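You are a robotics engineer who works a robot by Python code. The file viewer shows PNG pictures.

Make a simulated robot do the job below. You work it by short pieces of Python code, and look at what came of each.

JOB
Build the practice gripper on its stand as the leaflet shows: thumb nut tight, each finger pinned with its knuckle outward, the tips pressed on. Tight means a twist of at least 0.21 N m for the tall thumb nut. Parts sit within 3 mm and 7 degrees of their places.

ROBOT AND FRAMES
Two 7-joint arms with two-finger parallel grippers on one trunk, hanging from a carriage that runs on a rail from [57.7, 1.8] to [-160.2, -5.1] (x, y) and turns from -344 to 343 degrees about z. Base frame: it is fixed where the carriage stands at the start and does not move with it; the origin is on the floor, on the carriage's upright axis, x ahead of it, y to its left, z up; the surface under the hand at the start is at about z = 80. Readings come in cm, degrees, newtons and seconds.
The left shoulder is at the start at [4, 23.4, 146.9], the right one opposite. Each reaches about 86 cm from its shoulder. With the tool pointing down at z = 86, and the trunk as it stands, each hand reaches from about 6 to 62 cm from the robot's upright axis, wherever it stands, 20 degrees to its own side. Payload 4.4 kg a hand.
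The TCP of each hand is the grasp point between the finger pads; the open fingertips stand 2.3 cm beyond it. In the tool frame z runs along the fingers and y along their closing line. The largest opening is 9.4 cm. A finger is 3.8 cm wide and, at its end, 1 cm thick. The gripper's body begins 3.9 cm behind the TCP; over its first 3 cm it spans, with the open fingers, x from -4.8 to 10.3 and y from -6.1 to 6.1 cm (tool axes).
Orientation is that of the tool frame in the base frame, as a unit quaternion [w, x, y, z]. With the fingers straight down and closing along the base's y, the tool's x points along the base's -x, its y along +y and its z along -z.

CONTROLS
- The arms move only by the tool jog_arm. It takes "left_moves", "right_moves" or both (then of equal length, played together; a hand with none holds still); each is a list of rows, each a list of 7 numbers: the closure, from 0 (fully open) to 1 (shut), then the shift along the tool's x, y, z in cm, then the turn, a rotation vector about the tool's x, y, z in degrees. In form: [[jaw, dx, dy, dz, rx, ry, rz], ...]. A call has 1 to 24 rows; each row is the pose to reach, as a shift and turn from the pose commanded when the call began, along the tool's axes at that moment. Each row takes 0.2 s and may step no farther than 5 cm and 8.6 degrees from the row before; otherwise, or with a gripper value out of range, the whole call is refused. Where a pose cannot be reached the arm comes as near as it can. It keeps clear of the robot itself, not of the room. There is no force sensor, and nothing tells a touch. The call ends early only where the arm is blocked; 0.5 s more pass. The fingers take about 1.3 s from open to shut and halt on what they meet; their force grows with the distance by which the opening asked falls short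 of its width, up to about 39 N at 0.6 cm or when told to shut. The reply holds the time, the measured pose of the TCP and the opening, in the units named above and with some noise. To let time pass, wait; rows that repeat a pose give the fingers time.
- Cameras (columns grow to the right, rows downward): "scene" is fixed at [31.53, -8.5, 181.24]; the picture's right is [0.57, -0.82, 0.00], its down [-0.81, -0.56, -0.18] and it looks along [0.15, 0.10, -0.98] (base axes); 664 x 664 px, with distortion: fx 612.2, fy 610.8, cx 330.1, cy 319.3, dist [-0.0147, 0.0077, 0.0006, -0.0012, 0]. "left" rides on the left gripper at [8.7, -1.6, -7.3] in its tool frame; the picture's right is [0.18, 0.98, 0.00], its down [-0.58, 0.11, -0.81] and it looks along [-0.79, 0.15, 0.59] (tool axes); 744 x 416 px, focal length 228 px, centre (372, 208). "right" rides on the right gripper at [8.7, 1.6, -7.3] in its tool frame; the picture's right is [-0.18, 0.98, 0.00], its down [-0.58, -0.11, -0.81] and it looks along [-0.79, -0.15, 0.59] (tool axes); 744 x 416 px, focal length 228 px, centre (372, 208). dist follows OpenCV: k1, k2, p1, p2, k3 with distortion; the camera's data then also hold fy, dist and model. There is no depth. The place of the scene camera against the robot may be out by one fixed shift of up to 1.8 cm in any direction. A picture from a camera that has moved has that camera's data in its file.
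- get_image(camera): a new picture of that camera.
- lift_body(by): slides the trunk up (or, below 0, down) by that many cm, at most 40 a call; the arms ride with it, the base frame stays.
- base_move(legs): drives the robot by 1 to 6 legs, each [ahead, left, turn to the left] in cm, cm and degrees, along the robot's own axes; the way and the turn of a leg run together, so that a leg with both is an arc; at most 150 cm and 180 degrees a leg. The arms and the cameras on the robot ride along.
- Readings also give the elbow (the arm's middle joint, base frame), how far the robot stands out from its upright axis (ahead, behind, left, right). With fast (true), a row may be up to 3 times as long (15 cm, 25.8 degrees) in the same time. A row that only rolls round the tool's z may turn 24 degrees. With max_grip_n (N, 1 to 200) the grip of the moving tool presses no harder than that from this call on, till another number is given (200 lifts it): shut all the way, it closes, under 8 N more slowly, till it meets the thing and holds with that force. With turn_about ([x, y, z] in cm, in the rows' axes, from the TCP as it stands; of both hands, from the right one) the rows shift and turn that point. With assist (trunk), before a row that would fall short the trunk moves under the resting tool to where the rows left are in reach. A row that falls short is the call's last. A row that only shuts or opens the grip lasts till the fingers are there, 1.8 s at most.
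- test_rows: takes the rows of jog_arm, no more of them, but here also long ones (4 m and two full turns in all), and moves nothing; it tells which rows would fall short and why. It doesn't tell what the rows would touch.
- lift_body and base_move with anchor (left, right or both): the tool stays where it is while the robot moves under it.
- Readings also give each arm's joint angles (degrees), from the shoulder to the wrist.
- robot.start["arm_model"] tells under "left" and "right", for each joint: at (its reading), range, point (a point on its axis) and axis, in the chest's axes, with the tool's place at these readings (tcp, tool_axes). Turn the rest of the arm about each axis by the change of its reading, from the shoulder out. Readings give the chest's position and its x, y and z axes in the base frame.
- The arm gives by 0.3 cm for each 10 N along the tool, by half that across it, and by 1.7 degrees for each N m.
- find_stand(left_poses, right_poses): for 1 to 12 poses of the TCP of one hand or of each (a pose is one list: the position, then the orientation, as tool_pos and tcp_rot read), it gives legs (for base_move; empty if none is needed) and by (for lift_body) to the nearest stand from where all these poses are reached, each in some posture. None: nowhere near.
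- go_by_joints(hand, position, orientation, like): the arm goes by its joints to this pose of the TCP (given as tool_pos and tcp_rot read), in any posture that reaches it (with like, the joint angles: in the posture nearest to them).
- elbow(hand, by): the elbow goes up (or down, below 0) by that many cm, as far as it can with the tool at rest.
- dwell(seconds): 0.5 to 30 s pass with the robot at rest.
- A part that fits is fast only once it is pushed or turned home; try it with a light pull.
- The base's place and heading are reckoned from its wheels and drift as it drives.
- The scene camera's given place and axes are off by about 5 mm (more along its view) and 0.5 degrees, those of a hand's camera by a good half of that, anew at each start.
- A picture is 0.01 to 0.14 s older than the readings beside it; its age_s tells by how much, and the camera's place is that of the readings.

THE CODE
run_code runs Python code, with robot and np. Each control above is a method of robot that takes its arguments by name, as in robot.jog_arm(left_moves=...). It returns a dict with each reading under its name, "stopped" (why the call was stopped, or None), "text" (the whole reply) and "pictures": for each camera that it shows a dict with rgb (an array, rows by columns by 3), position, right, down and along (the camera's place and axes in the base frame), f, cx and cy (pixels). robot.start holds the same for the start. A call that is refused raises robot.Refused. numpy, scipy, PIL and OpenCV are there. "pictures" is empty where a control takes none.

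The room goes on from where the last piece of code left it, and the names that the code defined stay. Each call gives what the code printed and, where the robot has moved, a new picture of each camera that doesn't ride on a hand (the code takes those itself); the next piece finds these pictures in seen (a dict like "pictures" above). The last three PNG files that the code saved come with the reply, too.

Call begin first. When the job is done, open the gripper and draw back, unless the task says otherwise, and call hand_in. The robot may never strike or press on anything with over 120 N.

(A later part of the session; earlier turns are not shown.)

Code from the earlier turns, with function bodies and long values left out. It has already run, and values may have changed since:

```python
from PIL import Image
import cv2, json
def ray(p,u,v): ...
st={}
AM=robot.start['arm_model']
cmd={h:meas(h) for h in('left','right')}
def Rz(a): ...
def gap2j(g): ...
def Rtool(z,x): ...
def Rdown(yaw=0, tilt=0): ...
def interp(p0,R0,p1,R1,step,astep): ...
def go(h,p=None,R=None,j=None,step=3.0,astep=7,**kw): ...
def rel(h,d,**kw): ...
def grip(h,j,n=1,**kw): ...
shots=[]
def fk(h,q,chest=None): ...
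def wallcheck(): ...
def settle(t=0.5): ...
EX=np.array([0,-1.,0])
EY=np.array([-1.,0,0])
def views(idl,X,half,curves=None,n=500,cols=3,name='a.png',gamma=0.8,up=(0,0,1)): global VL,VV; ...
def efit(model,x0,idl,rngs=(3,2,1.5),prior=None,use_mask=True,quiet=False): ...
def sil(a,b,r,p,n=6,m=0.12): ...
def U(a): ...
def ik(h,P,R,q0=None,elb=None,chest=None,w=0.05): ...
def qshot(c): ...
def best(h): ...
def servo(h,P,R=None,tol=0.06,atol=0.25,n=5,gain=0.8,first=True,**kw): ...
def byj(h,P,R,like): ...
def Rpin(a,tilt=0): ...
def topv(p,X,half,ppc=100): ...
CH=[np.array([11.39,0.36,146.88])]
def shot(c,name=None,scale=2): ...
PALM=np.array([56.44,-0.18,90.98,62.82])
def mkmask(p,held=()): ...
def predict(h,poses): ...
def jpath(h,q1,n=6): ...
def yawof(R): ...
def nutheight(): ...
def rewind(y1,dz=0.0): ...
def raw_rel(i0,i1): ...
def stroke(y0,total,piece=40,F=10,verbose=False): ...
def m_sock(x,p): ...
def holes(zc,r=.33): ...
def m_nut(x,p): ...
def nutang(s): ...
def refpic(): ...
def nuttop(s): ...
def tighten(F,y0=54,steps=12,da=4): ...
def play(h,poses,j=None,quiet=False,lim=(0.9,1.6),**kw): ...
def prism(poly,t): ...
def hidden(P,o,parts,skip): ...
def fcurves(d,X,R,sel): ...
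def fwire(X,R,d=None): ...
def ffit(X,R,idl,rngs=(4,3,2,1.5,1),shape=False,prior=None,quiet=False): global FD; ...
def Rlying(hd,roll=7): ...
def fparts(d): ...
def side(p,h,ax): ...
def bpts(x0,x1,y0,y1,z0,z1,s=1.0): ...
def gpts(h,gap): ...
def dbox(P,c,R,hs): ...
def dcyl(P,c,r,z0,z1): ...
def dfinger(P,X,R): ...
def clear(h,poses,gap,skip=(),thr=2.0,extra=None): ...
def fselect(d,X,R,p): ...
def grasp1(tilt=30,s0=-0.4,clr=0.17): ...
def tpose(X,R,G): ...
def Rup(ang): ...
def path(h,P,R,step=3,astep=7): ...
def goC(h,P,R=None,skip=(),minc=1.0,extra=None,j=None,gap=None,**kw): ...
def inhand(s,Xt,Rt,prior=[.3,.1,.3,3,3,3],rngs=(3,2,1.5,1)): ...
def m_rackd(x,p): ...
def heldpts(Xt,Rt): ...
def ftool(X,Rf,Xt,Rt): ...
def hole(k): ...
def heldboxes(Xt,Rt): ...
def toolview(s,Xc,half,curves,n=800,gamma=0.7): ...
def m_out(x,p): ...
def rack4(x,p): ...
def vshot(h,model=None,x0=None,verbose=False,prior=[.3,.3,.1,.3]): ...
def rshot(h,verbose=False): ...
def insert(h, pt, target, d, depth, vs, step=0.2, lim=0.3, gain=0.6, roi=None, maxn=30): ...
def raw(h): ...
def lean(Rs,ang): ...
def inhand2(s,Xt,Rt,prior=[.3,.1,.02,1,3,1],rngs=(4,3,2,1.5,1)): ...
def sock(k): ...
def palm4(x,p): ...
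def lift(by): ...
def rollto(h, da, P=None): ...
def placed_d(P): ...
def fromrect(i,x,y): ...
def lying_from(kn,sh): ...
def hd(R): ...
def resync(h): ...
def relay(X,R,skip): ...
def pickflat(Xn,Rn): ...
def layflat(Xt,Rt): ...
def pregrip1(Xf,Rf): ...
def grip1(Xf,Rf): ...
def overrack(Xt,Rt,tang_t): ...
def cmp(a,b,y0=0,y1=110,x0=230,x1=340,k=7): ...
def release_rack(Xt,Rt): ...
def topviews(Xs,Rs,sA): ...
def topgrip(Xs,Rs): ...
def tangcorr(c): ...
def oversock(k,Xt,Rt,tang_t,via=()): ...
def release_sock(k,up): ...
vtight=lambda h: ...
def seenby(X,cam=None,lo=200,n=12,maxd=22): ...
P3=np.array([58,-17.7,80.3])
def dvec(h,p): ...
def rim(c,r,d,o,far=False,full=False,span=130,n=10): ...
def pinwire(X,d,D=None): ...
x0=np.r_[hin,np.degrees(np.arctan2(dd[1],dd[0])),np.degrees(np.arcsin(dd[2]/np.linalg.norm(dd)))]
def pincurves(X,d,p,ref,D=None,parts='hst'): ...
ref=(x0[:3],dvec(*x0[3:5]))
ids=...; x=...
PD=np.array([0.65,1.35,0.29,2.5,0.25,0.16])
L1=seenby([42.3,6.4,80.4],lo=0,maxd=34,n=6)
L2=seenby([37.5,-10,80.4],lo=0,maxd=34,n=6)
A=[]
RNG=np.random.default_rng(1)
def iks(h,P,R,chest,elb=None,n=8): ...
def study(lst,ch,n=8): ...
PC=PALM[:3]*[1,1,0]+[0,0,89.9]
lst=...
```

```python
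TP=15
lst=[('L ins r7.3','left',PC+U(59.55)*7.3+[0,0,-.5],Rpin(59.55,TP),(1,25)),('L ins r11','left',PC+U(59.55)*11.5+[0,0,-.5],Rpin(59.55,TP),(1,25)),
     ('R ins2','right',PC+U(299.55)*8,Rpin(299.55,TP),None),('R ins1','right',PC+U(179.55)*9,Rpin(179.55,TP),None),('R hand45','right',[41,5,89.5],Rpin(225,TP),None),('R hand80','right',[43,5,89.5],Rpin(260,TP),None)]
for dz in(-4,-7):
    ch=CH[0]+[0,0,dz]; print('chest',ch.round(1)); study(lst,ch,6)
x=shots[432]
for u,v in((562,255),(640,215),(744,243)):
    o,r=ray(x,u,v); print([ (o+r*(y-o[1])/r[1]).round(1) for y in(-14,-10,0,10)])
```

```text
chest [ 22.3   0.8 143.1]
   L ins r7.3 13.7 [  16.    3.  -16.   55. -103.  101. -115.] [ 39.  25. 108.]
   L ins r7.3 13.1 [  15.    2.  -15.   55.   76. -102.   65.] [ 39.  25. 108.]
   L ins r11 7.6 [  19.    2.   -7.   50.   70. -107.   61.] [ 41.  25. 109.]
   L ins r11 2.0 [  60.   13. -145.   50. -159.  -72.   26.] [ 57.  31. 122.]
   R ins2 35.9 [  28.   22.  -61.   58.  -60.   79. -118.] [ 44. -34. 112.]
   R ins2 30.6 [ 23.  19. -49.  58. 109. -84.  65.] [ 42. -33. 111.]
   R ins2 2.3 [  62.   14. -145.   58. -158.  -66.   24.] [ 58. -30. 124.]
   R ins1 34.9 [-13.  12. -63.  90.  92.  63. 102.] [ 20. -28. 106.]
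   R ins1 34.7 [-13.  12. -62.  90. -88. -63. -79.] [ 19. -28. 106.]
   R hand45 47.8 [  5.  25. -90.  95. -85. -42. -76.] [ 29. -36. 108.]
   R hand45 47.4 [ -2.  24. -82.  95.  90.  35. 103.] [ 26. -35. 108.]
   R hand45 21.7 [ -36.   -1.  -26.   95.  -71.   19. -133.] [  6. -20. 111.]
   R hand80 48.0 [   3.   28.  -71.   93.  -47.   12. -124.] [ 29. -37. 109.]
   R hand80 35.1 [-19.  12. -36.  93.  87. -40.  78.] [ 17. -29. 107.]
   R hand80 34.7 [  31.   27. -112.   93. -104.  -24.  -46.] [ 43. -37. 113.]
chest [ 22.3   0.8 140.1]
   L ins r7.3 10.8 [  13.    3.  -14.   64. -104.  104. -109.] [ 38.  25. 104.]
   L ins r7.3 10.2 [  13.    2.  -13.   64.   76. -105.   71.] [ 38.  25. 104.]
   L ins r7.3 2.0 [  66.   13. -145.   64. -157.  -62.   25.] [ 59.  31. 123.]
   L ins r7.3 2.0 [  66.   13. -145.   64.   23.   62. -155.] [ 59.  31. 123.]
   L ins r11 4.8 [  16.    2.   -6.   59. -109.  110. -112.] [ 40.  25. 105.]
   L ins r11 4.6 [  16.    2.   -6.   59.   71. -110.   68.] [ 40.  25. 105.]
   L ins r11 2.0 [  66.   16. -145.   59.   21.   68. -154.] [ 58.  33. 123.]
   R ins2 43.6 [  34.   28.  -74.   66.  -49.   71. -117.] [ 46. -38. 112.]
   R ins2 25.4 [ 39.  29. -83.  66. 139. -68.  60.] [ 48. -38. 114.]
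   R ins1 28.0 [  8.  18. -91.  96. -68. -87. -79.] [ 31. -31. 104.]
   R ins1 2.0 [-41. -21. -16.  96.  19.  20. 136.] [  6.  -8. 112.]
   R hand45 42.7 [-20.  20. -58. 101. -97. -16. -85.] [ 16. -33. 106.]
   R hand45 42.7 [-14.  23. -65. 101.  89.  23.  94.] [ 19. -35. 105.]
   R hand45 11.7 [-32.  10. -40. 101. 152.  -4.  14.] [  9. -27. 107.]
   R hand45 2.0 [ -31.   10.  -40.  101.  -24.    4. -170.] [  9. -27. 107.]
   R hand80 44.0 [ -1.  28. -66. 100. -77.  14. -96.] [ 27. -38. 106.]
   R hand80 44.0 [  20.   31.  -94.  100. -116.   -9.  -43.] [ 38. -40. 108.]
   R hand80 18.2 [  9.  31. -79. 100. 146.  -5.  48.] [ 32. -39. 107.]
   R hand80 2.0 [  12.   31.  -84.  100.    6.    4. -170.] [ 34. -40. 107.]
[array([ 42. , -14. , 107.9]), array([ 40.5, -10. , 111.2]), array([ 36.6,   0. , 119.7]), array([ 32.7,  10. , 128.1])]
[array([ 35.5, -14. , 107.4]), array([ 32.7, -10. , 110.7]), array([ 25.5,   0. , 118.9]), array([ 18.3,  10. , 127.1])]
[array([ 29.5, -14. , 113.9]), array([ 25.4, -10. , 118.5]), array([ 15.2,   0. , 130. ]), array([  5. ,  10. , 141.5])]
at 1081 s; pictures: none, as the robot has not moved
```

```python
resync('left'); resync('right'); lift(-4); resync('left'); resync('right')
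TP=20
def shaftpose(X,hdg,z=80.45,off=0.35,up=0.0):
    # vertical hand, pads on the shaft, head beyond the pads' -x edge
    R=Rdown(hdg+180); return np.r_[X[:2],79.8+0.15+2.35+up]+U(hdg)*(1.8+off),R
PIN1=(np.array([42.15,6.35,80.45]),55.5); PIN2=(np.array([37.3,-10.05,80.45]),41.); PIN3=(np.array([58.27,-17.62,80.45]),212.5)
Pg,Rg=shaftpose(*PIN1); print(Pg,clear('left',[(Pg,Rg)],2.0,thr=4))
ps=interp(*cmd['left'],np.array([48,15,96.]),Rdown(-112),3,7); ps+=interp(*ps[-1],Pg+[0,0,9],Rg,3,7); ps+=interp(*ps[-1],Pg,Rg,3,7)
for q,el,e in predict('left',ps): print(q.round(0),el.round(0),round(e,2))
print(clear('left',ps,9.4,thr=4))
```

```text
left at [59.99 19.29 96.96] err [ 0.07  0.1  -0.11] rerr [-0.   0.   0.1] gap 9.37 q [-2.1, 2.3, 3.0, 107.1, 33.7, -105.3, -86.0] elb [ 28.  26. 106.] cz 143.07
right at [ 49.94 -20.16  99.98] err [-0.02 -0.08  0.03] rerr [-0.  0. -0.] gap 9.36 q [34.9, 58.0, -85.1, 131.1, 36.5, -68.8, 18.5] elb [ 40. -53. 125.] cz 143.07
[43.36777341  8.12187131 82.3       ] {('fing', 'table'): 0.15, ('fing', 'tip1'): 1.35, ('body', 'tip1'): 2.9, ('body', 'placed'): 3.97}
[  -5.    3.   -1.  111.   29. -105.  -86.] [ 26.  26. 106.] 0.0
[  -7.    4.   -5.  114.   25. -105.  -87.] [ 25.  27. 106.] 0.0
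[ -10.    5.   -9.  117.   19. -105.  -87.] [ 23.  27. 106.] 0.0
[ -12.    7.  -14.  120.   14. -105.  -87.] [ 22.  28. 106.] 0.0
[ -14.    8.  -19.  122.    8. -105.  -86.] [ 20.  28. 106.] 0.0
[ -16.    9.  -24.  123.    2. -106.  -86.] [ 19.  29. 107.] 0.0
[ -16.    9.  -27.  122.    0. -103.  -87.] [ 18.  29. 107.] 0.0
[ -17.    9.  -30.  120.   -1. -101.  -87.] [ 18.  28. 107.] 0.0
[-18.   8. -33. 118.  -3. -99. -88.] [ 17.  28. 107.] 0.0
[-18.   8. -36. 116.  -4. -97. -88.] [ 17.  28. 107.] 0.0
[-18.   8. -36. 111.  -4. -92. -88.] [ 17.  28. 107.] 0.0
[-17.   8. -36. 105.  -4. -86. -88.] [ 18.  28. 107.] 0.0
[-16.   7. -36.  99.  -4. -81. -88.] [ 18.  27. 107.] 0.0
{('fing', 'tip1'): -0.8, ('fing', 'table'): 0.15, ('fing', 'stand'): 1.75, ('fing', 'placed'): 2.23, ('body', 'tip1'): 2.9, ('body', 'placed'): 3.15}
at 1082 s; pictures: scene
```

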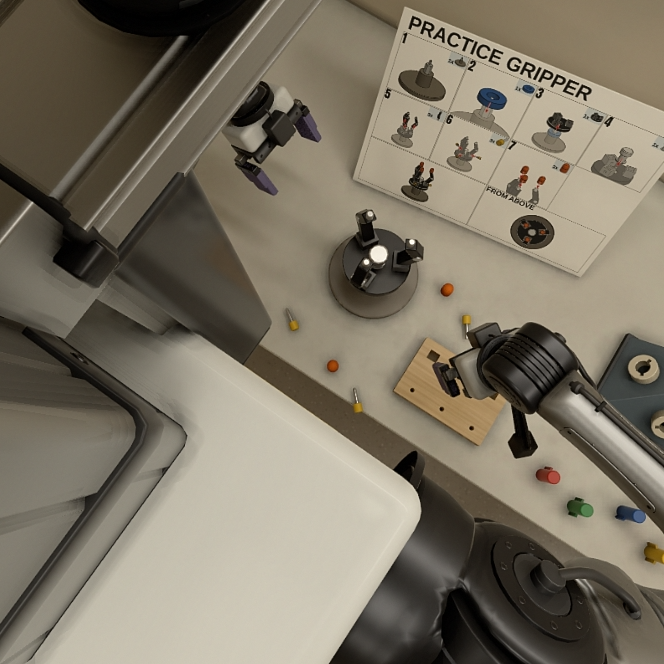

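```python
def jcheck(h,q1,gap,extra=None,n=25,skip=(),thr=4):
    q0=np.array(st[h+'_joint angles'],float); ps=[]; els=[]
    for t in np.linspace(0,1,n):
        p,R,pts=fk(h,q0+(np.array(q1)-q0)*t); ps.append((p,R)); els.append(pts[3])
    els=np.array(els); c=clear(h,ps,gap,skip,thr,extra); print('elbow y',els[:,1].min().round(1),els[:,1].max().round(1),'min z tcp',min(p[2] for p,_ in ps).round(1),c); return ps,c,els
def hands(hA,TA,gA,hB,TB,gB):
    from scipy.spatial import cKDTree
    GA=gpts(hA,gA); GB=gpts(hB,gB); out={}
    for a,ga in GA.items():
        t=cKDTree(TA[0]+ga@TA[1].T)
        for b,gb in GB.items(): out[(a,b)]=round(float(t.query(TB[0]+gb@TB[1].T)[0].min()),2)
    return {k:v for k,v in sorted(out.items(),key=lambda t:t[1]) if v<6}
Pa=Pg+[0,0,9]
for ey in(22,23.5):
    q,e,el=ik('left',Pa,Rg,elb=(1,ey)); print(q,e,el); jcheck('left',q,2.2)
jpath('left',q)
```

```text
[ -23.7   -1.2  -27.6  115.9  -11.7  -95.  -100.5] 0.0 [ 13.8  22.  107.7]
elbow y 22.0 25.9 min z tcp 91.0 {('body', 'placed'): 2.91}
[-22.3   1.3 -29.8 115.9  -9.9 -95.6 -97.4] 0.0 [ 14.5  23.5 107.4]
elbow y 23.5 25.9 min z tcp 91.1 {('body', 'placed'): 2.93}
   [59.9 19.3 97. ] z [-0.02 -0.5  -0.87] elb [ 28.  26. 106.] wrist [ 60.  27. 111.]
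   [56.8 17.1 94.6] z [-0.06 -0.38 -0.92] elb [ 25.  25. 106.] wrist [ 58.  23. 110.]
   [53.5 14.9 92.8] z [-0.07 -0.26 -0.96] elb [ 23.  25. 106.] wrist [ 55.  19. 108.]
   [50.2 12.7 91.7] z [-0.07 -0.16 -0.98] elb [ 20.  24. 106.] wrist [ 51.  15. 108.]
   [46.8 10.5 91.1] z [-0.04 -0.07 -1.  ] elb [ 17.  24. 107.] wrist [ 47.  12. 107.]
   [43.4  8.1 91.3] z [ 0.  0. -1.] elb [ 15.  24. 107.] wrist [ 43.   8. 108.]
at 1082 s; pictures: none, as the robot has not moved
```

```python
grip('left',gap2j(2.4),n=2); q,e,el=ik('left',Pa,Rg,elb=(1,23.3)); byj('left',Pa,Rg,q); wallcheck(); settle(); resync('left')
a=mkmask(shot('left')); goC('left',Pg+[0,0,3.5],Rg); settle(); b=mkmask(shot('left','left'))
def pinfit(X,hdg,ids,pitch=0,prior=[9,9,.01,9,.05],parts='hst',rngs=(4,3,2,1.5,1)):
    ref=(X,dvec(hdg,pitch)); x=efit(lambda x,p:pincurves(x[:3],dvec(x[3],x[4]),p,ref,parts=parts),np.r_[X,hdg,pitch],ids,rngs=rngs,prior=prior); return x
x=pinfit(*PIN1,[a['id'],b['id']])
views([a['id'],b['id']],x[:3],3.5,pinwire(x[:3],dvec(x[3],x[4])),n=600)
```

```text
left at [59.92 19.21 96.91] err [0.01 0.01 0.01] rerr [ 0. -0.  0.] gap 2.37 q [-2.1, 2.3, 3.0, 107.1, 33.7, -105.3, -86.0] elb [ 28.  26. 106.] cz 143.07
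left at [43.32  8.09 91.43] err [-0.05 -0.03  0.13] rerr [-0.  0.  0.] gap 2.37 q [-21.6, 2.8, -31.1, 116.5, -8.7, -96.4, -95.5] elb [ 15.  24. 107.] cz 142.85
shot 546 left
clearance {('fing', 'tip1'): 1.81}
left at [43.55  7.96 85.73] err [ 0.18 -0.17 -0.07] rerr [ 0.1 -0.   0.1] gap 2.37 q [-20.2, 3.3, -30.9, 106.1, -7.6, -87.0, -94.0] elb [ 16.  24. 107.] cz 142.85
shot 547 left
fit [42.128  6.126 80.447 58.17   0.004] n 81 med 0.19
at 1089 s; pictures: scene, left.png, a.png
```

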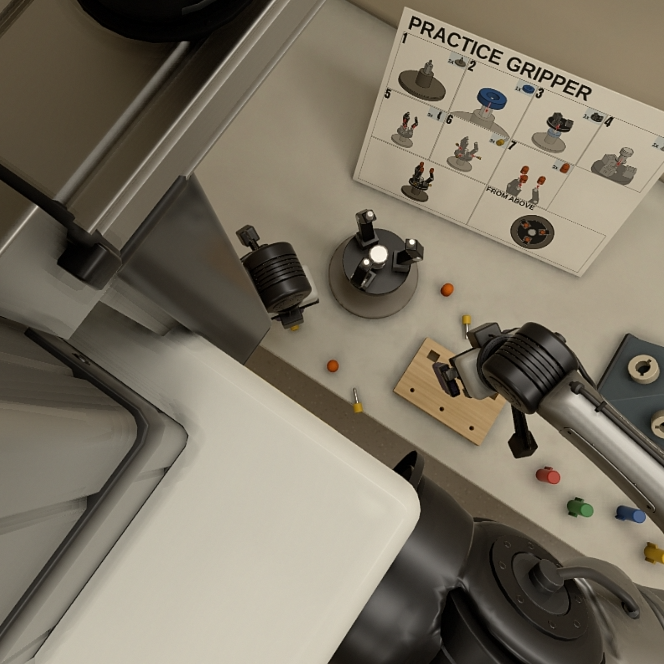

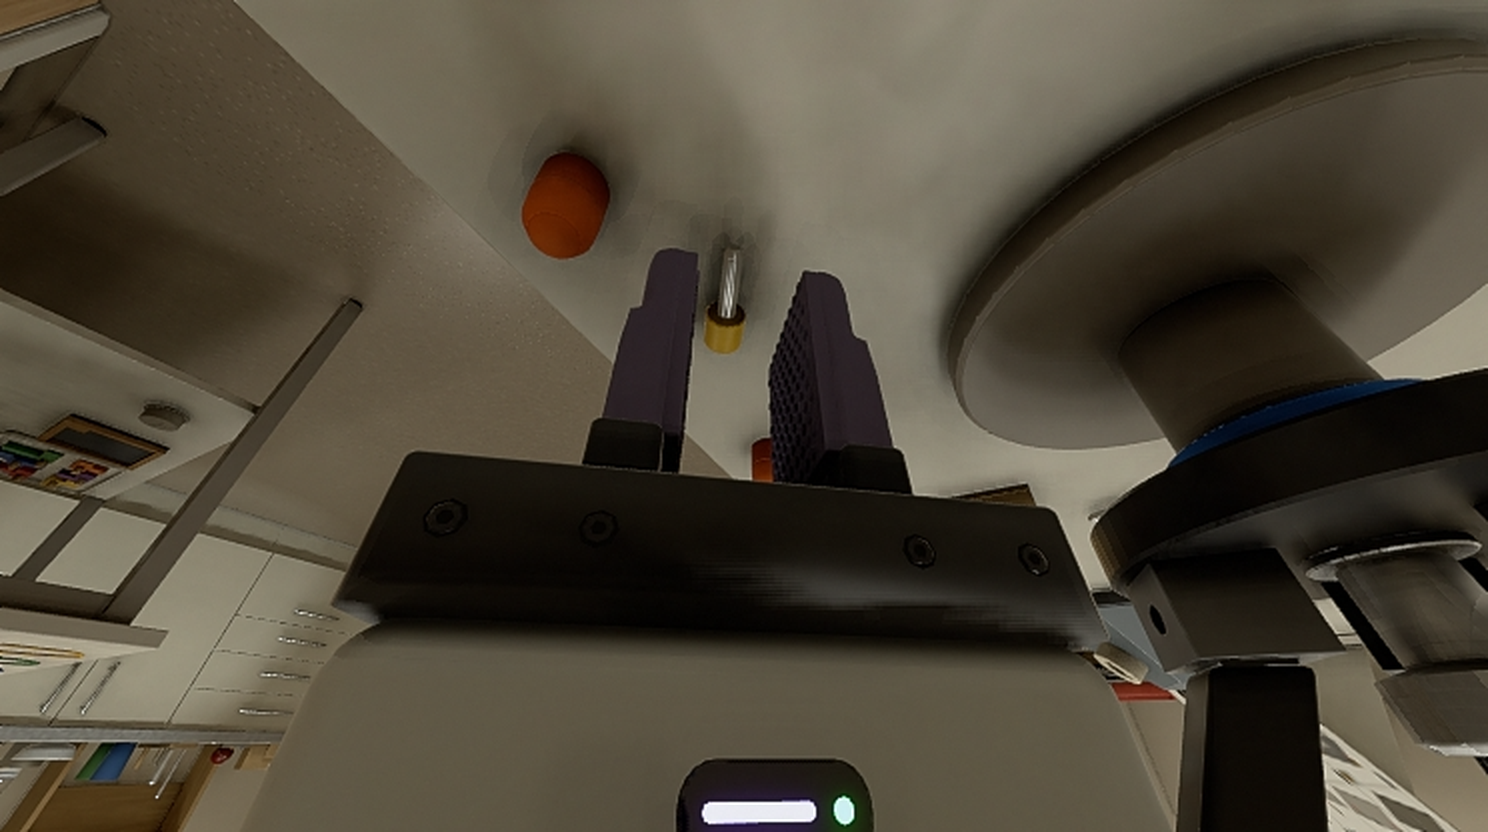

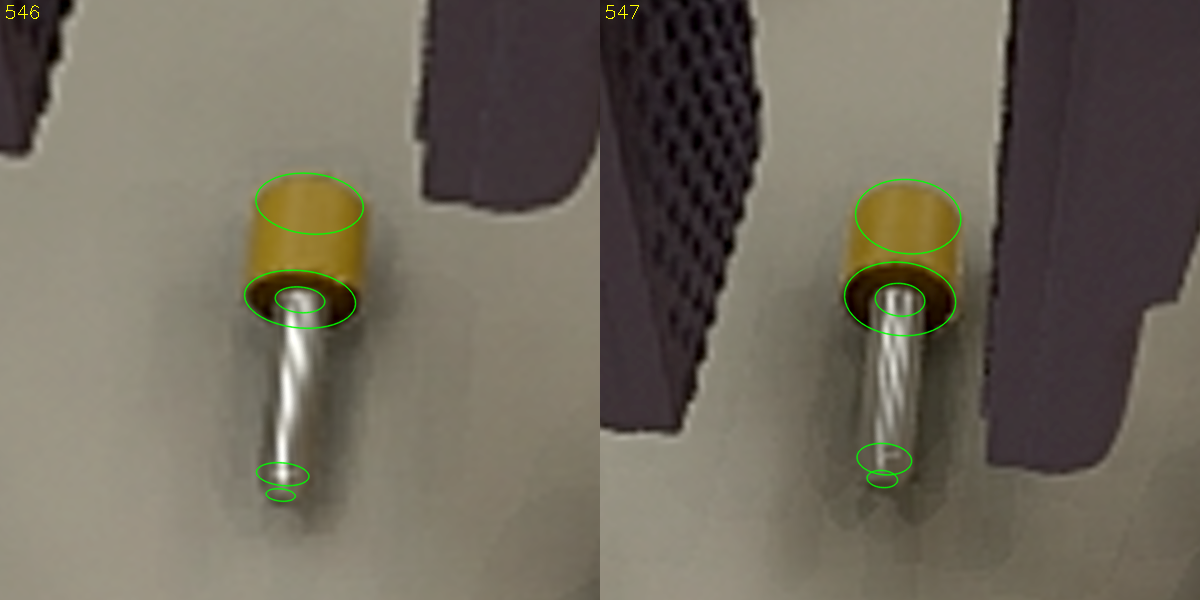

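```python
def pickshaft(h,X,hdg):
    Pg,Rg=shaftpose(X,hdg)
    servo(h,Pg+[0,0,0.9],Rg,tol=0.08,step=1.0,n=2); go(h,cmd[h][0]-[0,0,0.8],step=0.4,quiet=True); servo(h,Pg+[0,0,.02],Rg,tol=0.08,n=2,first=False); a=mkmask(qshot(h))
    grip(h,gap2j(1.2),n=2,max_grip_n=8); settle(); grip(h,1.0,max_grip_n=8); settle(); grip(h,1.0,n=2,max_grip_n=20); settle(); b=mkmask(qshot(h))
    P,R=b['T']; H=R.T@(np.r_[X[:2],80.45]-P); H[1]=0; print('head face in tool',H.round(2),'gap',st[h+'_finger_gap'])
    rel(h,[0,0,1.0],step=0.5,quiet=True); rel(h,[0,0,2.5],step=1); settle(); c=mkmask(shot(h))
    A=[cv2.resize((255*(x['rgb'][90:250,310:430]/255.)**0.6).astype(np.uint8),None,fx=5,fy=5,interpolation=cv2.INTER_CUBIC) for x in(a,b,c)]
    Image.fromarray(np.hstack(A)).save('a.png'); return H
X=x[:3]+U(56.5+90)*0.04
H1=pickshaft('left',X,56.5)
```

```text
left servo 0 at [43.31  7.96 83.14] res [-0.02 -0.02  0.06] [ 0.1 -0.1  0.2] gap 2.37 q [-20.0, 2.6, -30.0, 101.0, -7.7, -82.4, -93.6] elb [ 16.  24. 107.]
left servo 2 at [43.32  7.85 82.37] res [-0.04  0.09 -0.05] [ 0.  -0.1 -0.3] gap 2.37 q [-19.7, 2.4, -29.9, 99.3, -7.7, -81.1, -93.0] elb [ 16.  24. 107.]
left at [43.29  7.87 82.33] err [-0.09 -0.09  0.04] rerr [0.  0.3 0. ] gap 1.75 q [-19.7, 2.4, -29.9, 99.2, -7.7, -81.1, -93.0] elb [ 16.  24. 107.] cz 142.91
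left at [43.31  7.86 82.33] err [-0.07 -0.1   0.04] rerr [-0.   0.3  0. ] gap 0.51 q [-19.7, 2.4, -29.9, 99.2, -7.7, -81.0, -93.0] elb [ 16.  24. 107.] cz 142.91
left at [43.32  7.88 82.33] err [-0.06 -0.08  0.04] rerr [0.1 0.2 0. ] gap 0.47 q [-19.7, 2.4, -29.9, 99.2, -7.8, -81.0, -93.0] elb [ 16.  24. 107.] cz 142.91
head face in tool [-2.11  0.    1.87] gap 0.47
left at [43.29  7.92 85.73] err [-0.09 -0.03 -0.06] rerr [-0.   0.2  0. ] gap 0.47 q [-20.7, 2.9, -30.5, 106.1, -7.9, -86.8, -93.2] elb [ 15.  24. 107.] cz 142.91
shot 550 left
at 1103 s; pictures: scene, a.png
```

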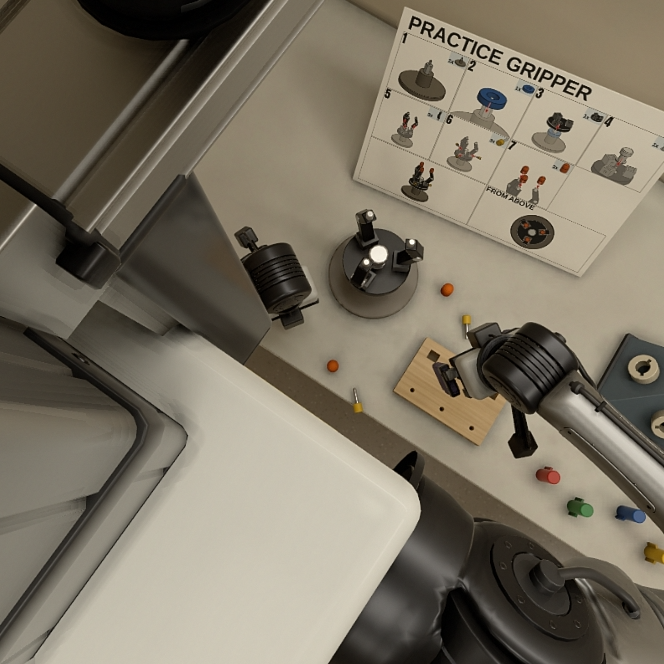

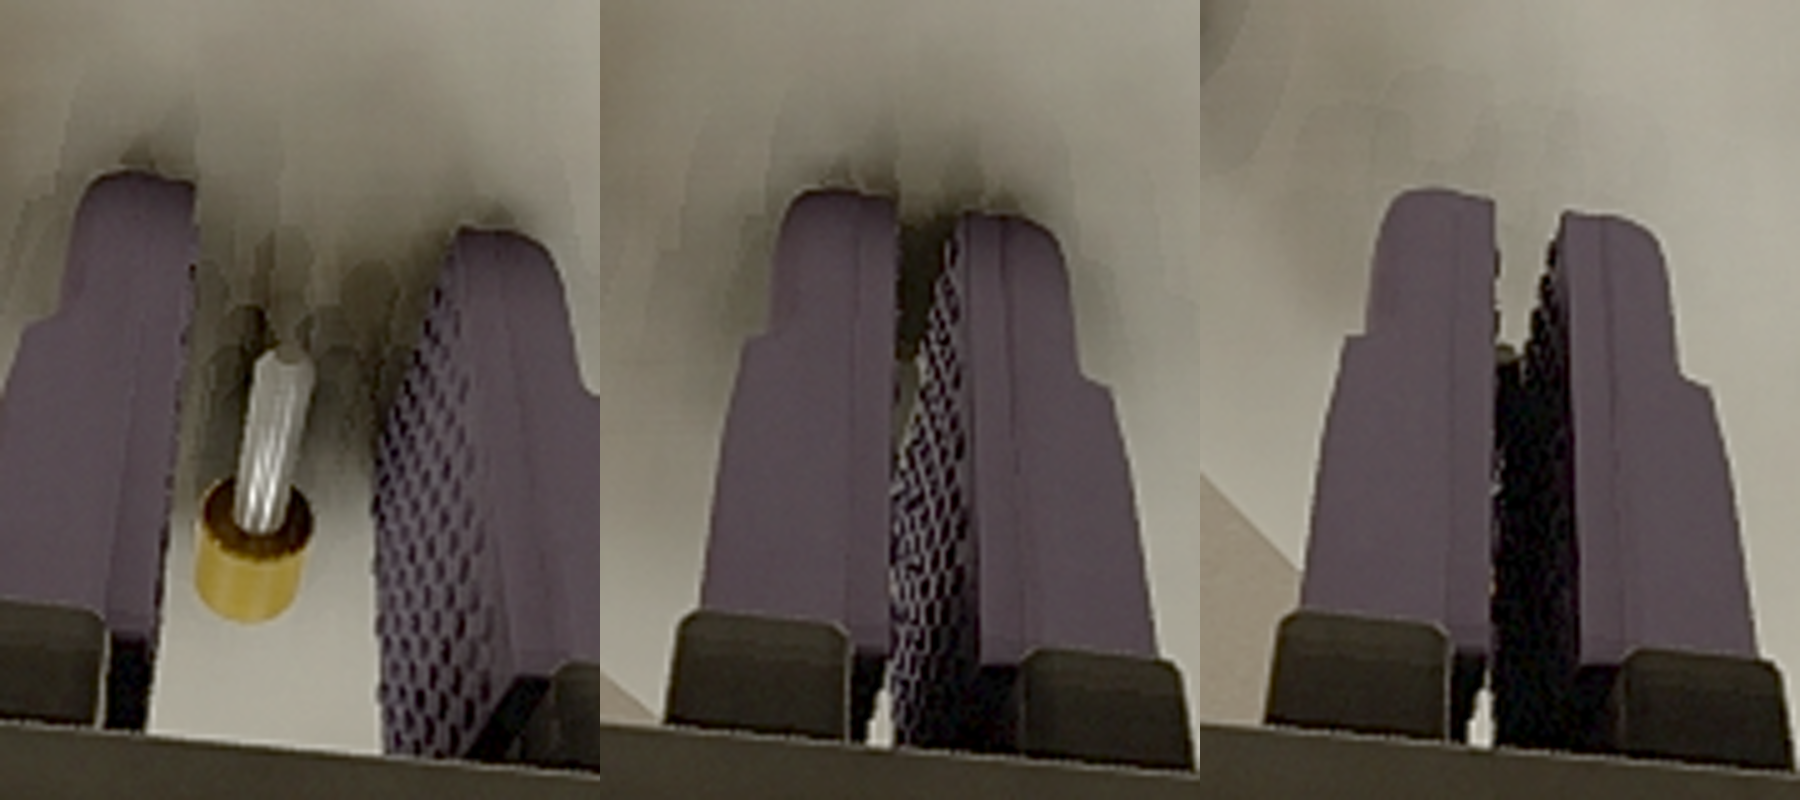

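```python
HT=np.array([1.35,0,2.62]); DT=np.array([np.sin(np.radians(TP)),0,np.cos(np.radians(TP))])
def axial(Hw,d):
    # tool pose that has the head's inner face at HT and the pin along DT, camera up
    y=np.cross(d,[0,0,1.]); y/=np.linalg.norm(y); up=np.cross(y,d); t=np.radians(TP)
    R=Rtool(d*np.cos(t)-up*np.sin(t),up); return Hw-R@HT,R
resync('left'); Hw=np.array([42.3,8.5,90.0]); Rl=Rdown(230); goC('left',Hw-Rl@H1,Rl); settle(); TL=best('left')
d=TL[1][:,0]; Hw=TL[0]+TL[1]@H1; Pr,Rr=axial(Hw,d); print(Hw.round(2),d.round(3),Pr.round(2),(Rr@DT).round(3))
print('hands',hands('left',TL,0.5,'right',(Pr,Rr),2.6),clear('right',[(Pr,Rr)],2.6,thr=4))
Pp=Pr-6*d
q,e,el=ik('right',Pp,Rr,[5,25,-90,95,-85,-42,-76]); print(q,e,el); ps,c,els=jcheck('right',q,2.6); print(min(min(hands('left',TL,.5,'right',T,2.6).values(),default=9) for T in ps[::3])); jpath('right',q)
```

```text
left at [44.02 10.11 91.99] err [ 0.36 -0.01  0.12] rerr [-0.  -0.1  0.1] gap 0.47 q [-20.1, 6.6, -30.9, 118.5, -4.9, -97.8, -99.5] elb [ 16.  27. 107.] cz 142.86
[42.69  8.48 90.09] [0.64  0.768 0.001] [40.82  6.23 89.71] [0.64  0.768 0.001]
hands {('fing', 'fing'): 0.34, ('body', 'cam'): 3.12, ('wrist', 'cam'): 3.28, ('body', 'body'): 3.37, ('body', 'fing'): 3.87, ('fing', 'body'): 5.38} {}
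[  3.3  31.5 -93.1 101.5 -80.9 -39.3 -82.3] 0.0 [ 28.2 -39.6 109.3]
elbow y -52.8 -39.6 min z tcp 89.6 {('fing', 'placed'): 2.68, ('fing', 'stand'): 3.46}
9
   [ 50.  -20.1 100. ] z [ 0.09  0.15 -0.98] elb [ 40. -53. 125.] wrist [ 48. -23. 116.]
   [ 51.6 -17.5  95.6] z [ 0.33  0.18 -0.93] elb [ 39. -51. 121.] wrist [ 46. -20. 111.]
   [ 51.3 -13.9  92.5] z [ 0.53  0.26 -0.81] elb [ 37. -48. 117.] wrist [ 43. -18. 106.]
   [48.8 -9.3 90.6] z [ 0.64  0.39 -0.66] elb [ 35. -45. 114.] wrist [ 38. -16. 101.]
   [44.  -4.  89.7] z [ 0.67  0.55 -0.5 ] elb [ 32. -43. 111.] wrist [ 33. -13.  98.]
   [37.   1.6 89.7] z [ 0.6   0.72 -0.34] elb [ 28. -40. 109.] wrist [ 27. -10.  95.]
at 1105 s; pictures: scene
```

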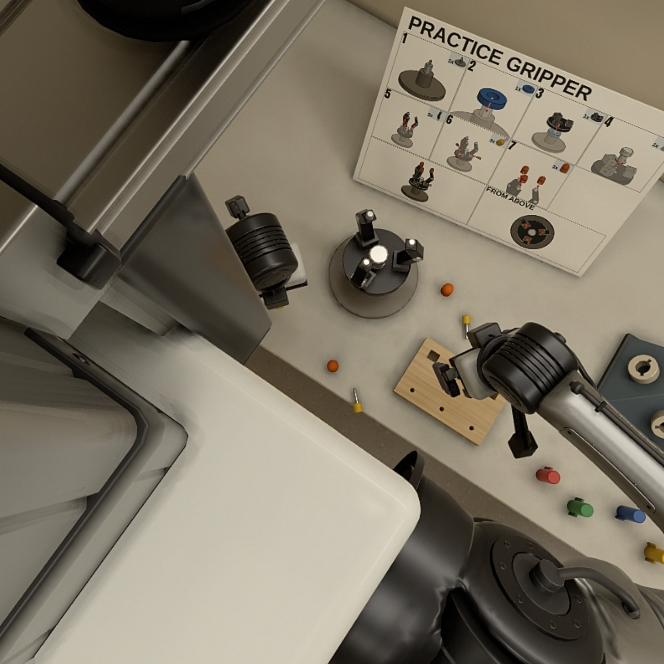

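```python
resync('right'); goC('right',[45,-20,99],Rdown(140,-10),j=gap2j(2.6),minc=2); goC('right',[40,-12,94],Rdown(210,-45),minc=2); goC('right',Pp,Rr,minc=2); settle(); resync('right')
a=mkmask(shot('right','right')); TL=best('left'); d=TL[1][:,0]; Hw=TL[0]+TL[1]@H1
views([a['id']],Hw,3,pinwire(Hw,d),n=700,gamma=0.6)
```

```text
right at [ 45.02 -19.7   98.96] err [ 0.02  0.3  -0.04] rerr [ 0.1 -0.  -0. ] gap 5.49 q [46.9, 49.8, -108.9, 135.0, 25.4, -85.6, -41.9] elb [ 45. -49. 124.] cz 142.91
right at [ 39.98 -11.98  93.89] err [-0.02  0.02 -0.11] rerr [-0.1 -0.2  0.1] gap 2.63 q [35.4, 41.7, -126.4, 125.4, -38.3, -74.4, -82.3] elb [ 42. -46. 117.] cz 142.84
right at [36.78  1.92 89.57] err [-0.2   0.3  -0.14] rerr [-0.   0.1  0.3] gap 2.63 q [25.9, 23.9, -124.6, 101.0, -68.6, -62.6, -74.4] elb [ 40. -36. 110.] cz 142.8
shot 551 right
at 1113 s; pictures: scene, right.png, a.png
```

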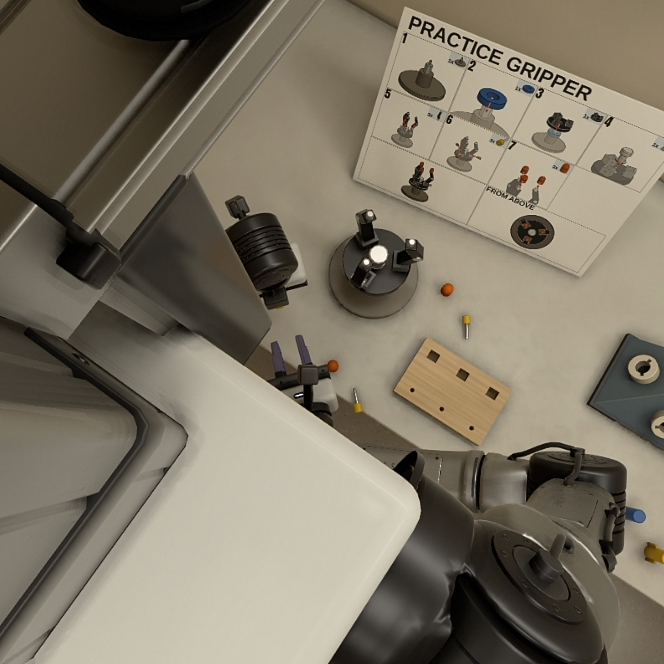

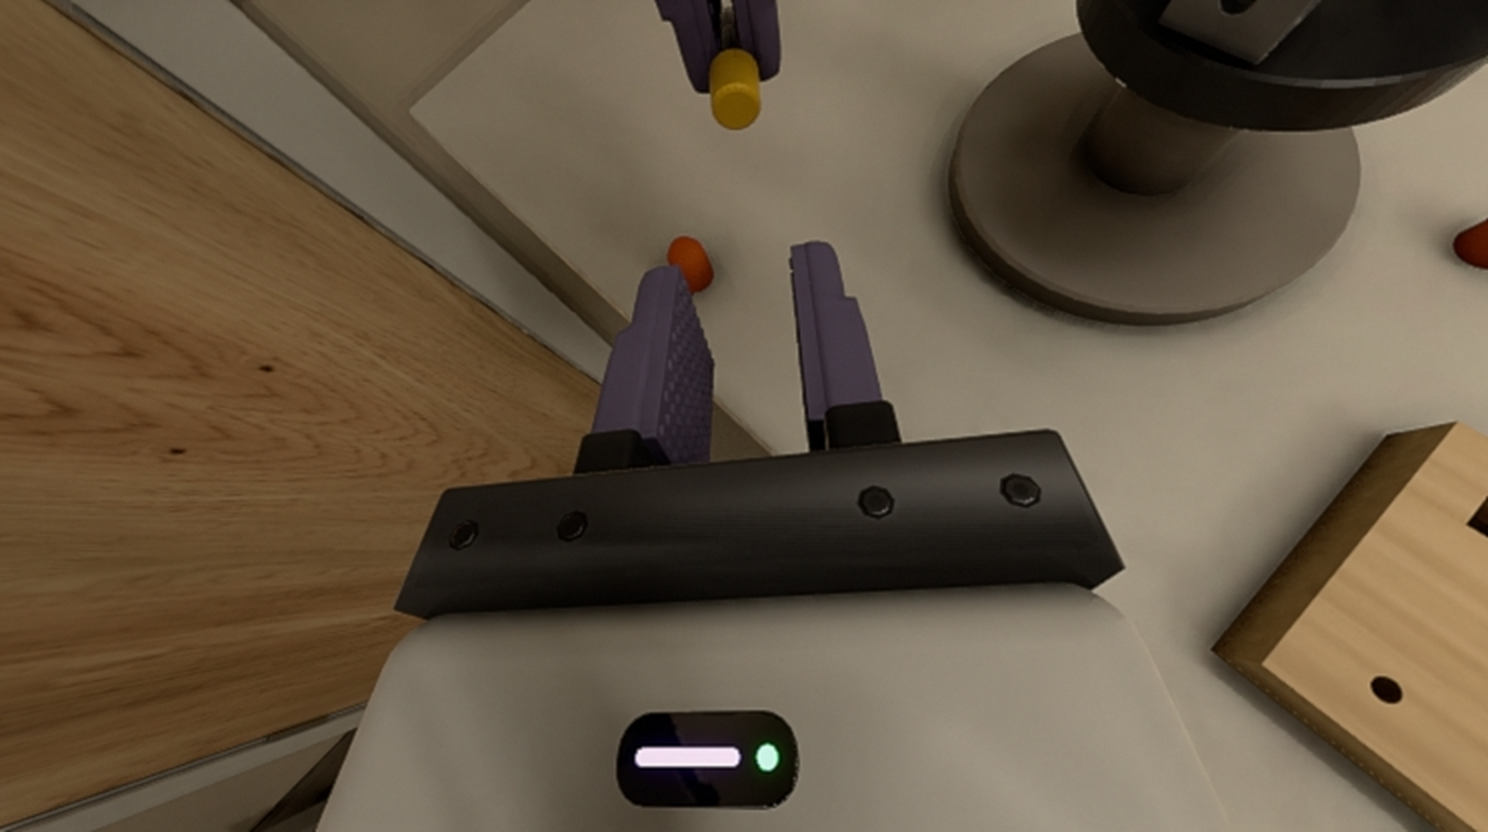

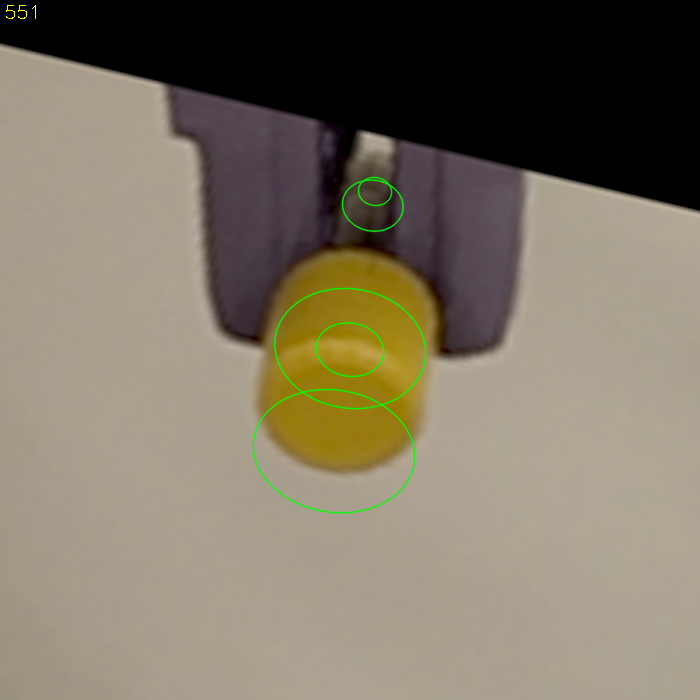

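```python
def headviews(h,o,Hw,d,offs):
    Pr,Rr=axial(Hw,d); TL=best(o); ids=[]
    for b_,u_,s_ in offs:
        P=Pr-b_*d+[0,0,u_]+s_*Rr[:,1]; c=hands(o,TL,0.5,h,(P,Rr),2.6)
        if c and min(c.values())<1.5: print('skip',c); continue
        goC(h,P,Rr); settle(); ids.append(mkmask(qshot(h))['id'])
    return ids
def headfit(Hw,d,ids,prior=[1,1,1,.3,1]):
    hdg=np.degrees(np.arctan2(d[1],d[0])); pit=np.degrees(np.arcsin(d[2]))
    x=pinfit(Hw,hdg,ids,pit,prior=prior,parts='h',rngs=(6,4,3,2,1.5,1)); print('shift',(x[:3]-Hw).round(2),'along',((x[:3]-Hw)@d).round(2),'angles',(x[3:]-[hdg,pit]).round(1))
    views(ids,x[:3],2.5,pinwire(x[:3],dvec(x[3],x[4])),n=420,cols=4,gamma=0.6); return x[:3],dvec(x[3],x[4])
ids=[a['id']]+headviews('right','left',Hw,d,[(5.5,4,0),(4,0,-3.0),(2.0,0,0)])
Hm,dm=headfit(Hw+[0,0,.2],d,ids)
```

```text
right at [37.27  1.91 93.67] err [-0.   -0.11  0.  ] rerr [ 0.1  0.  -0.3] gap 2.63 q [28.0, 26.1, -124.1, 109.7, -65.1, -64.2, -80.7] elb [ 41. -37. 111.] cz 142.79
right at [36.11  4.91 89.67] err [ 0.17 -0.18  0.  ] rerr [ 0.2 -0.2 -0.4] gap 2.63 q [24.5, 19.8, -123.8, 98.9, -66.7, -64.0, -76.3] elb [ 40. -33. 109.] cz 142.84
right at [39.67  4.39 89.73] err [ 0.16 -0.31  0.06] rerr [ 0.2 -0.  -0.3] gap 2.63 q [27.6, 21.2, -122.2, 99.1, -65.3, -60.6, -74.7] elb [ 42. -34. 110.] cz 142.84
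fit [42.788  8.683 90.322 50.131  7.388] n 108 med 0.42
shift [0.12 0.2  0.08] along 0.23 angles [-0.1  7.3]
at 1117 s; pictures: scene, a.png
```

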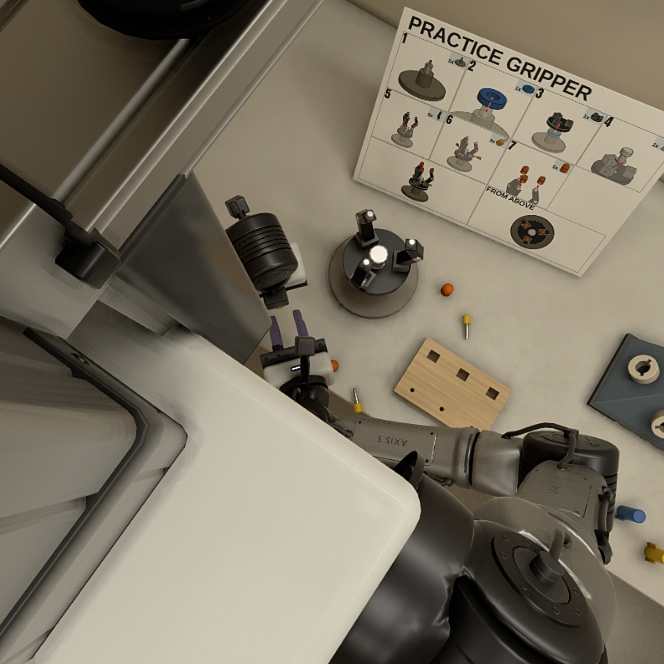

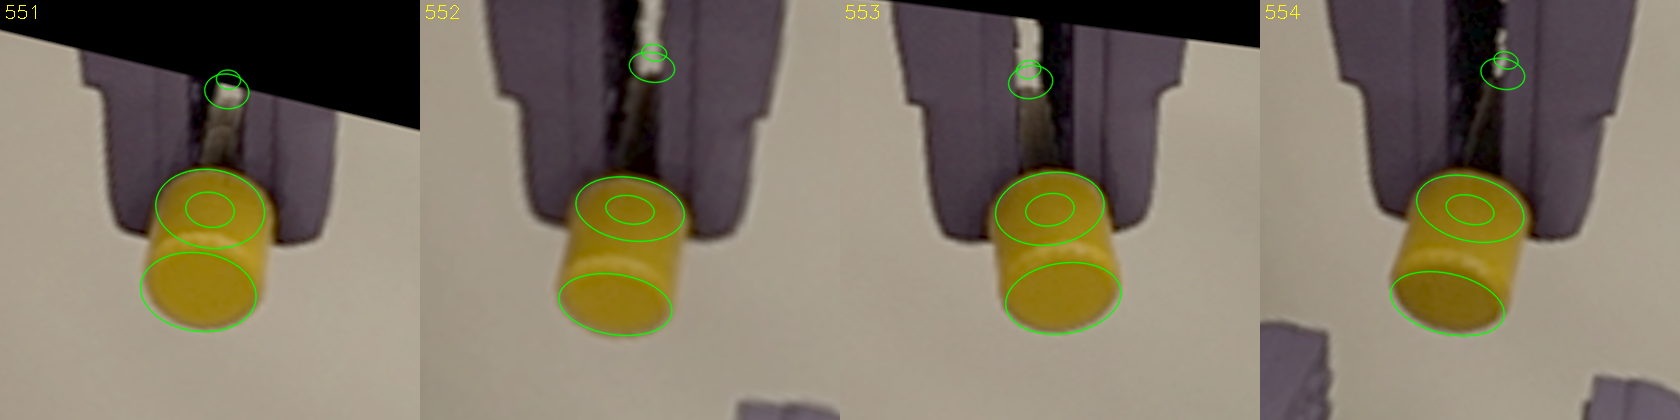

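```python
hdg=np.degrees(np.arctan2(d[1],d[0])); ref=(Hm,d)
def headc(X,d,p,Rh,Lh,ch=0.08):
    o=np.array(p['position']); r_=rim(X-d*ch*.5,Rh-ch*.4,d,o,span=130,n=12)
    return sil(X-d*ch,X-d*(Lh-ch),Rh,p,n=6)+[rim(X-d*(Lh-ch*.5),Rh-ch*.4,d,o,far=True),r_]
for pp in(.01,9):
    x=efit(lambda x,p:headc(x[:3],dvec(x[3],x[4]),p,x[5],x[6]),np.r_[Hm,hdg,0,0.71,1.3],ids,rngs=(3,2,1.5,1,1),prior=[9,9,9,.3,pp,9,9])
    print((x[:3]-Hw).round(2),'along',(x[:3]-Hw)@d)
    if pp<1: xk=x
views(ids,xk[:3],2.5,pinwire(xk[:3],dvec(xk[3],xk[4]),np.r_[xk[5:7],PD[2:]]),n=420,cols=4,gamma=0.6)
```

```text
fit [42.937  8.845 90.143 48.867  0.     0.68   1.466] n 142 med 0.23
[0.27 0.36 0.1 ] along 0.44950763113901704
fit [42.935  8.845 90.15  49.034  0.697  0.681  1.462] n 142 med 0.25
[0.27 0.36 0.1 ] along 0.4486674982336807
at 1117 s; pictures: a.png
```

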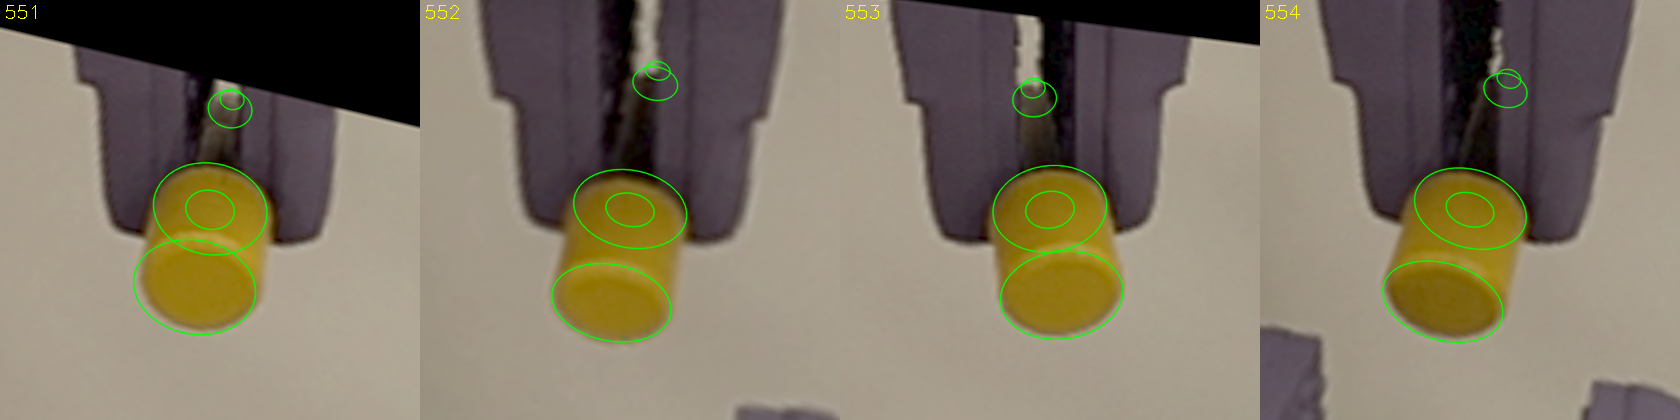

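```python
PD=np.array([0.68,1.45,0.29,2.42,0.25,0.16]); HT=np.array([1.3,0,2.72])
Hm=xk[:3].copy()
def takehead(h,o,Hm,d):
    Pr,Rr=axial(Hm,d)
    servo(h,Pr-1.0*d,Rr,tol=0.08,step=0.7,n=3); go(h,cmd[h][0]+0.9*d,step=0.45,quiet=True); servo(h,Pr,Rr,tol=0.07,n=3,first=False); a=mkmask(qshot(h))
    grip(h,1.0,max_grip_n=8); settle(); grip(h,1.0,n=2,max_grip_n=20); settle(); b=mkmask(qshot(h)); c=mkmask(qshot(o))
    A=[cv2.resize((255*(x['rgb'][70:230,310:430]/255.)**0.6).astype(np.uint8),None,fx=5,fy=5,interpolation=cv2.INTER_CUBIC) for x in(a,b,c)]
    Image.fromarray(np.hstack(A)).save('a.png'); print('gaps',st['left_finger_gap'],st['right_finger_gap']); return a,b
a,b=takehead('right','left',Hm,d)
```

```text
right servo 3 at [40.37  5.81 89.82] res [ 0.   -0.04  0.03] [-0.2  0.   0.3] gap 2.63 q [28.4, 19.3, -122.0, 98.3, -63.3, -60.6, -75.2] elb [ 42. -32. 110.]
right servo 3 at [41.07  6.53 89.89] res [-0.06  0.01 -0.04] [0.4 0.1 0. ] gap 2.63 q [28.9, 18.5, -121.3, 97.9, -61.8, -59.8, -76.4] elb [ 43. -32. 110.]
right at [41.07  6.56 89.9 ] err [ 0.12 -0.24  0.01] rerr [-0.2 -0.2 -0.1] gap 1.29 q [28.9, 18.5, -121.3, 97.9, -61.8, -59.8, -76.4] elb [ 43. -32. 110.] cz 142.76
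right at [41.01  6.55 89.88] err [ 0.06 -0.25 -0.01] rerr [-0.2 -0.1 -0.2] gap 1.27 q [28.8, 18.5, -121.3, 97.9, -61.8, -59.9, -76.4] elb [ 43. -32. 110.] cz 142.76
gaps 0.47 1.27
at 1129 s; pictures: scene, a.png
```

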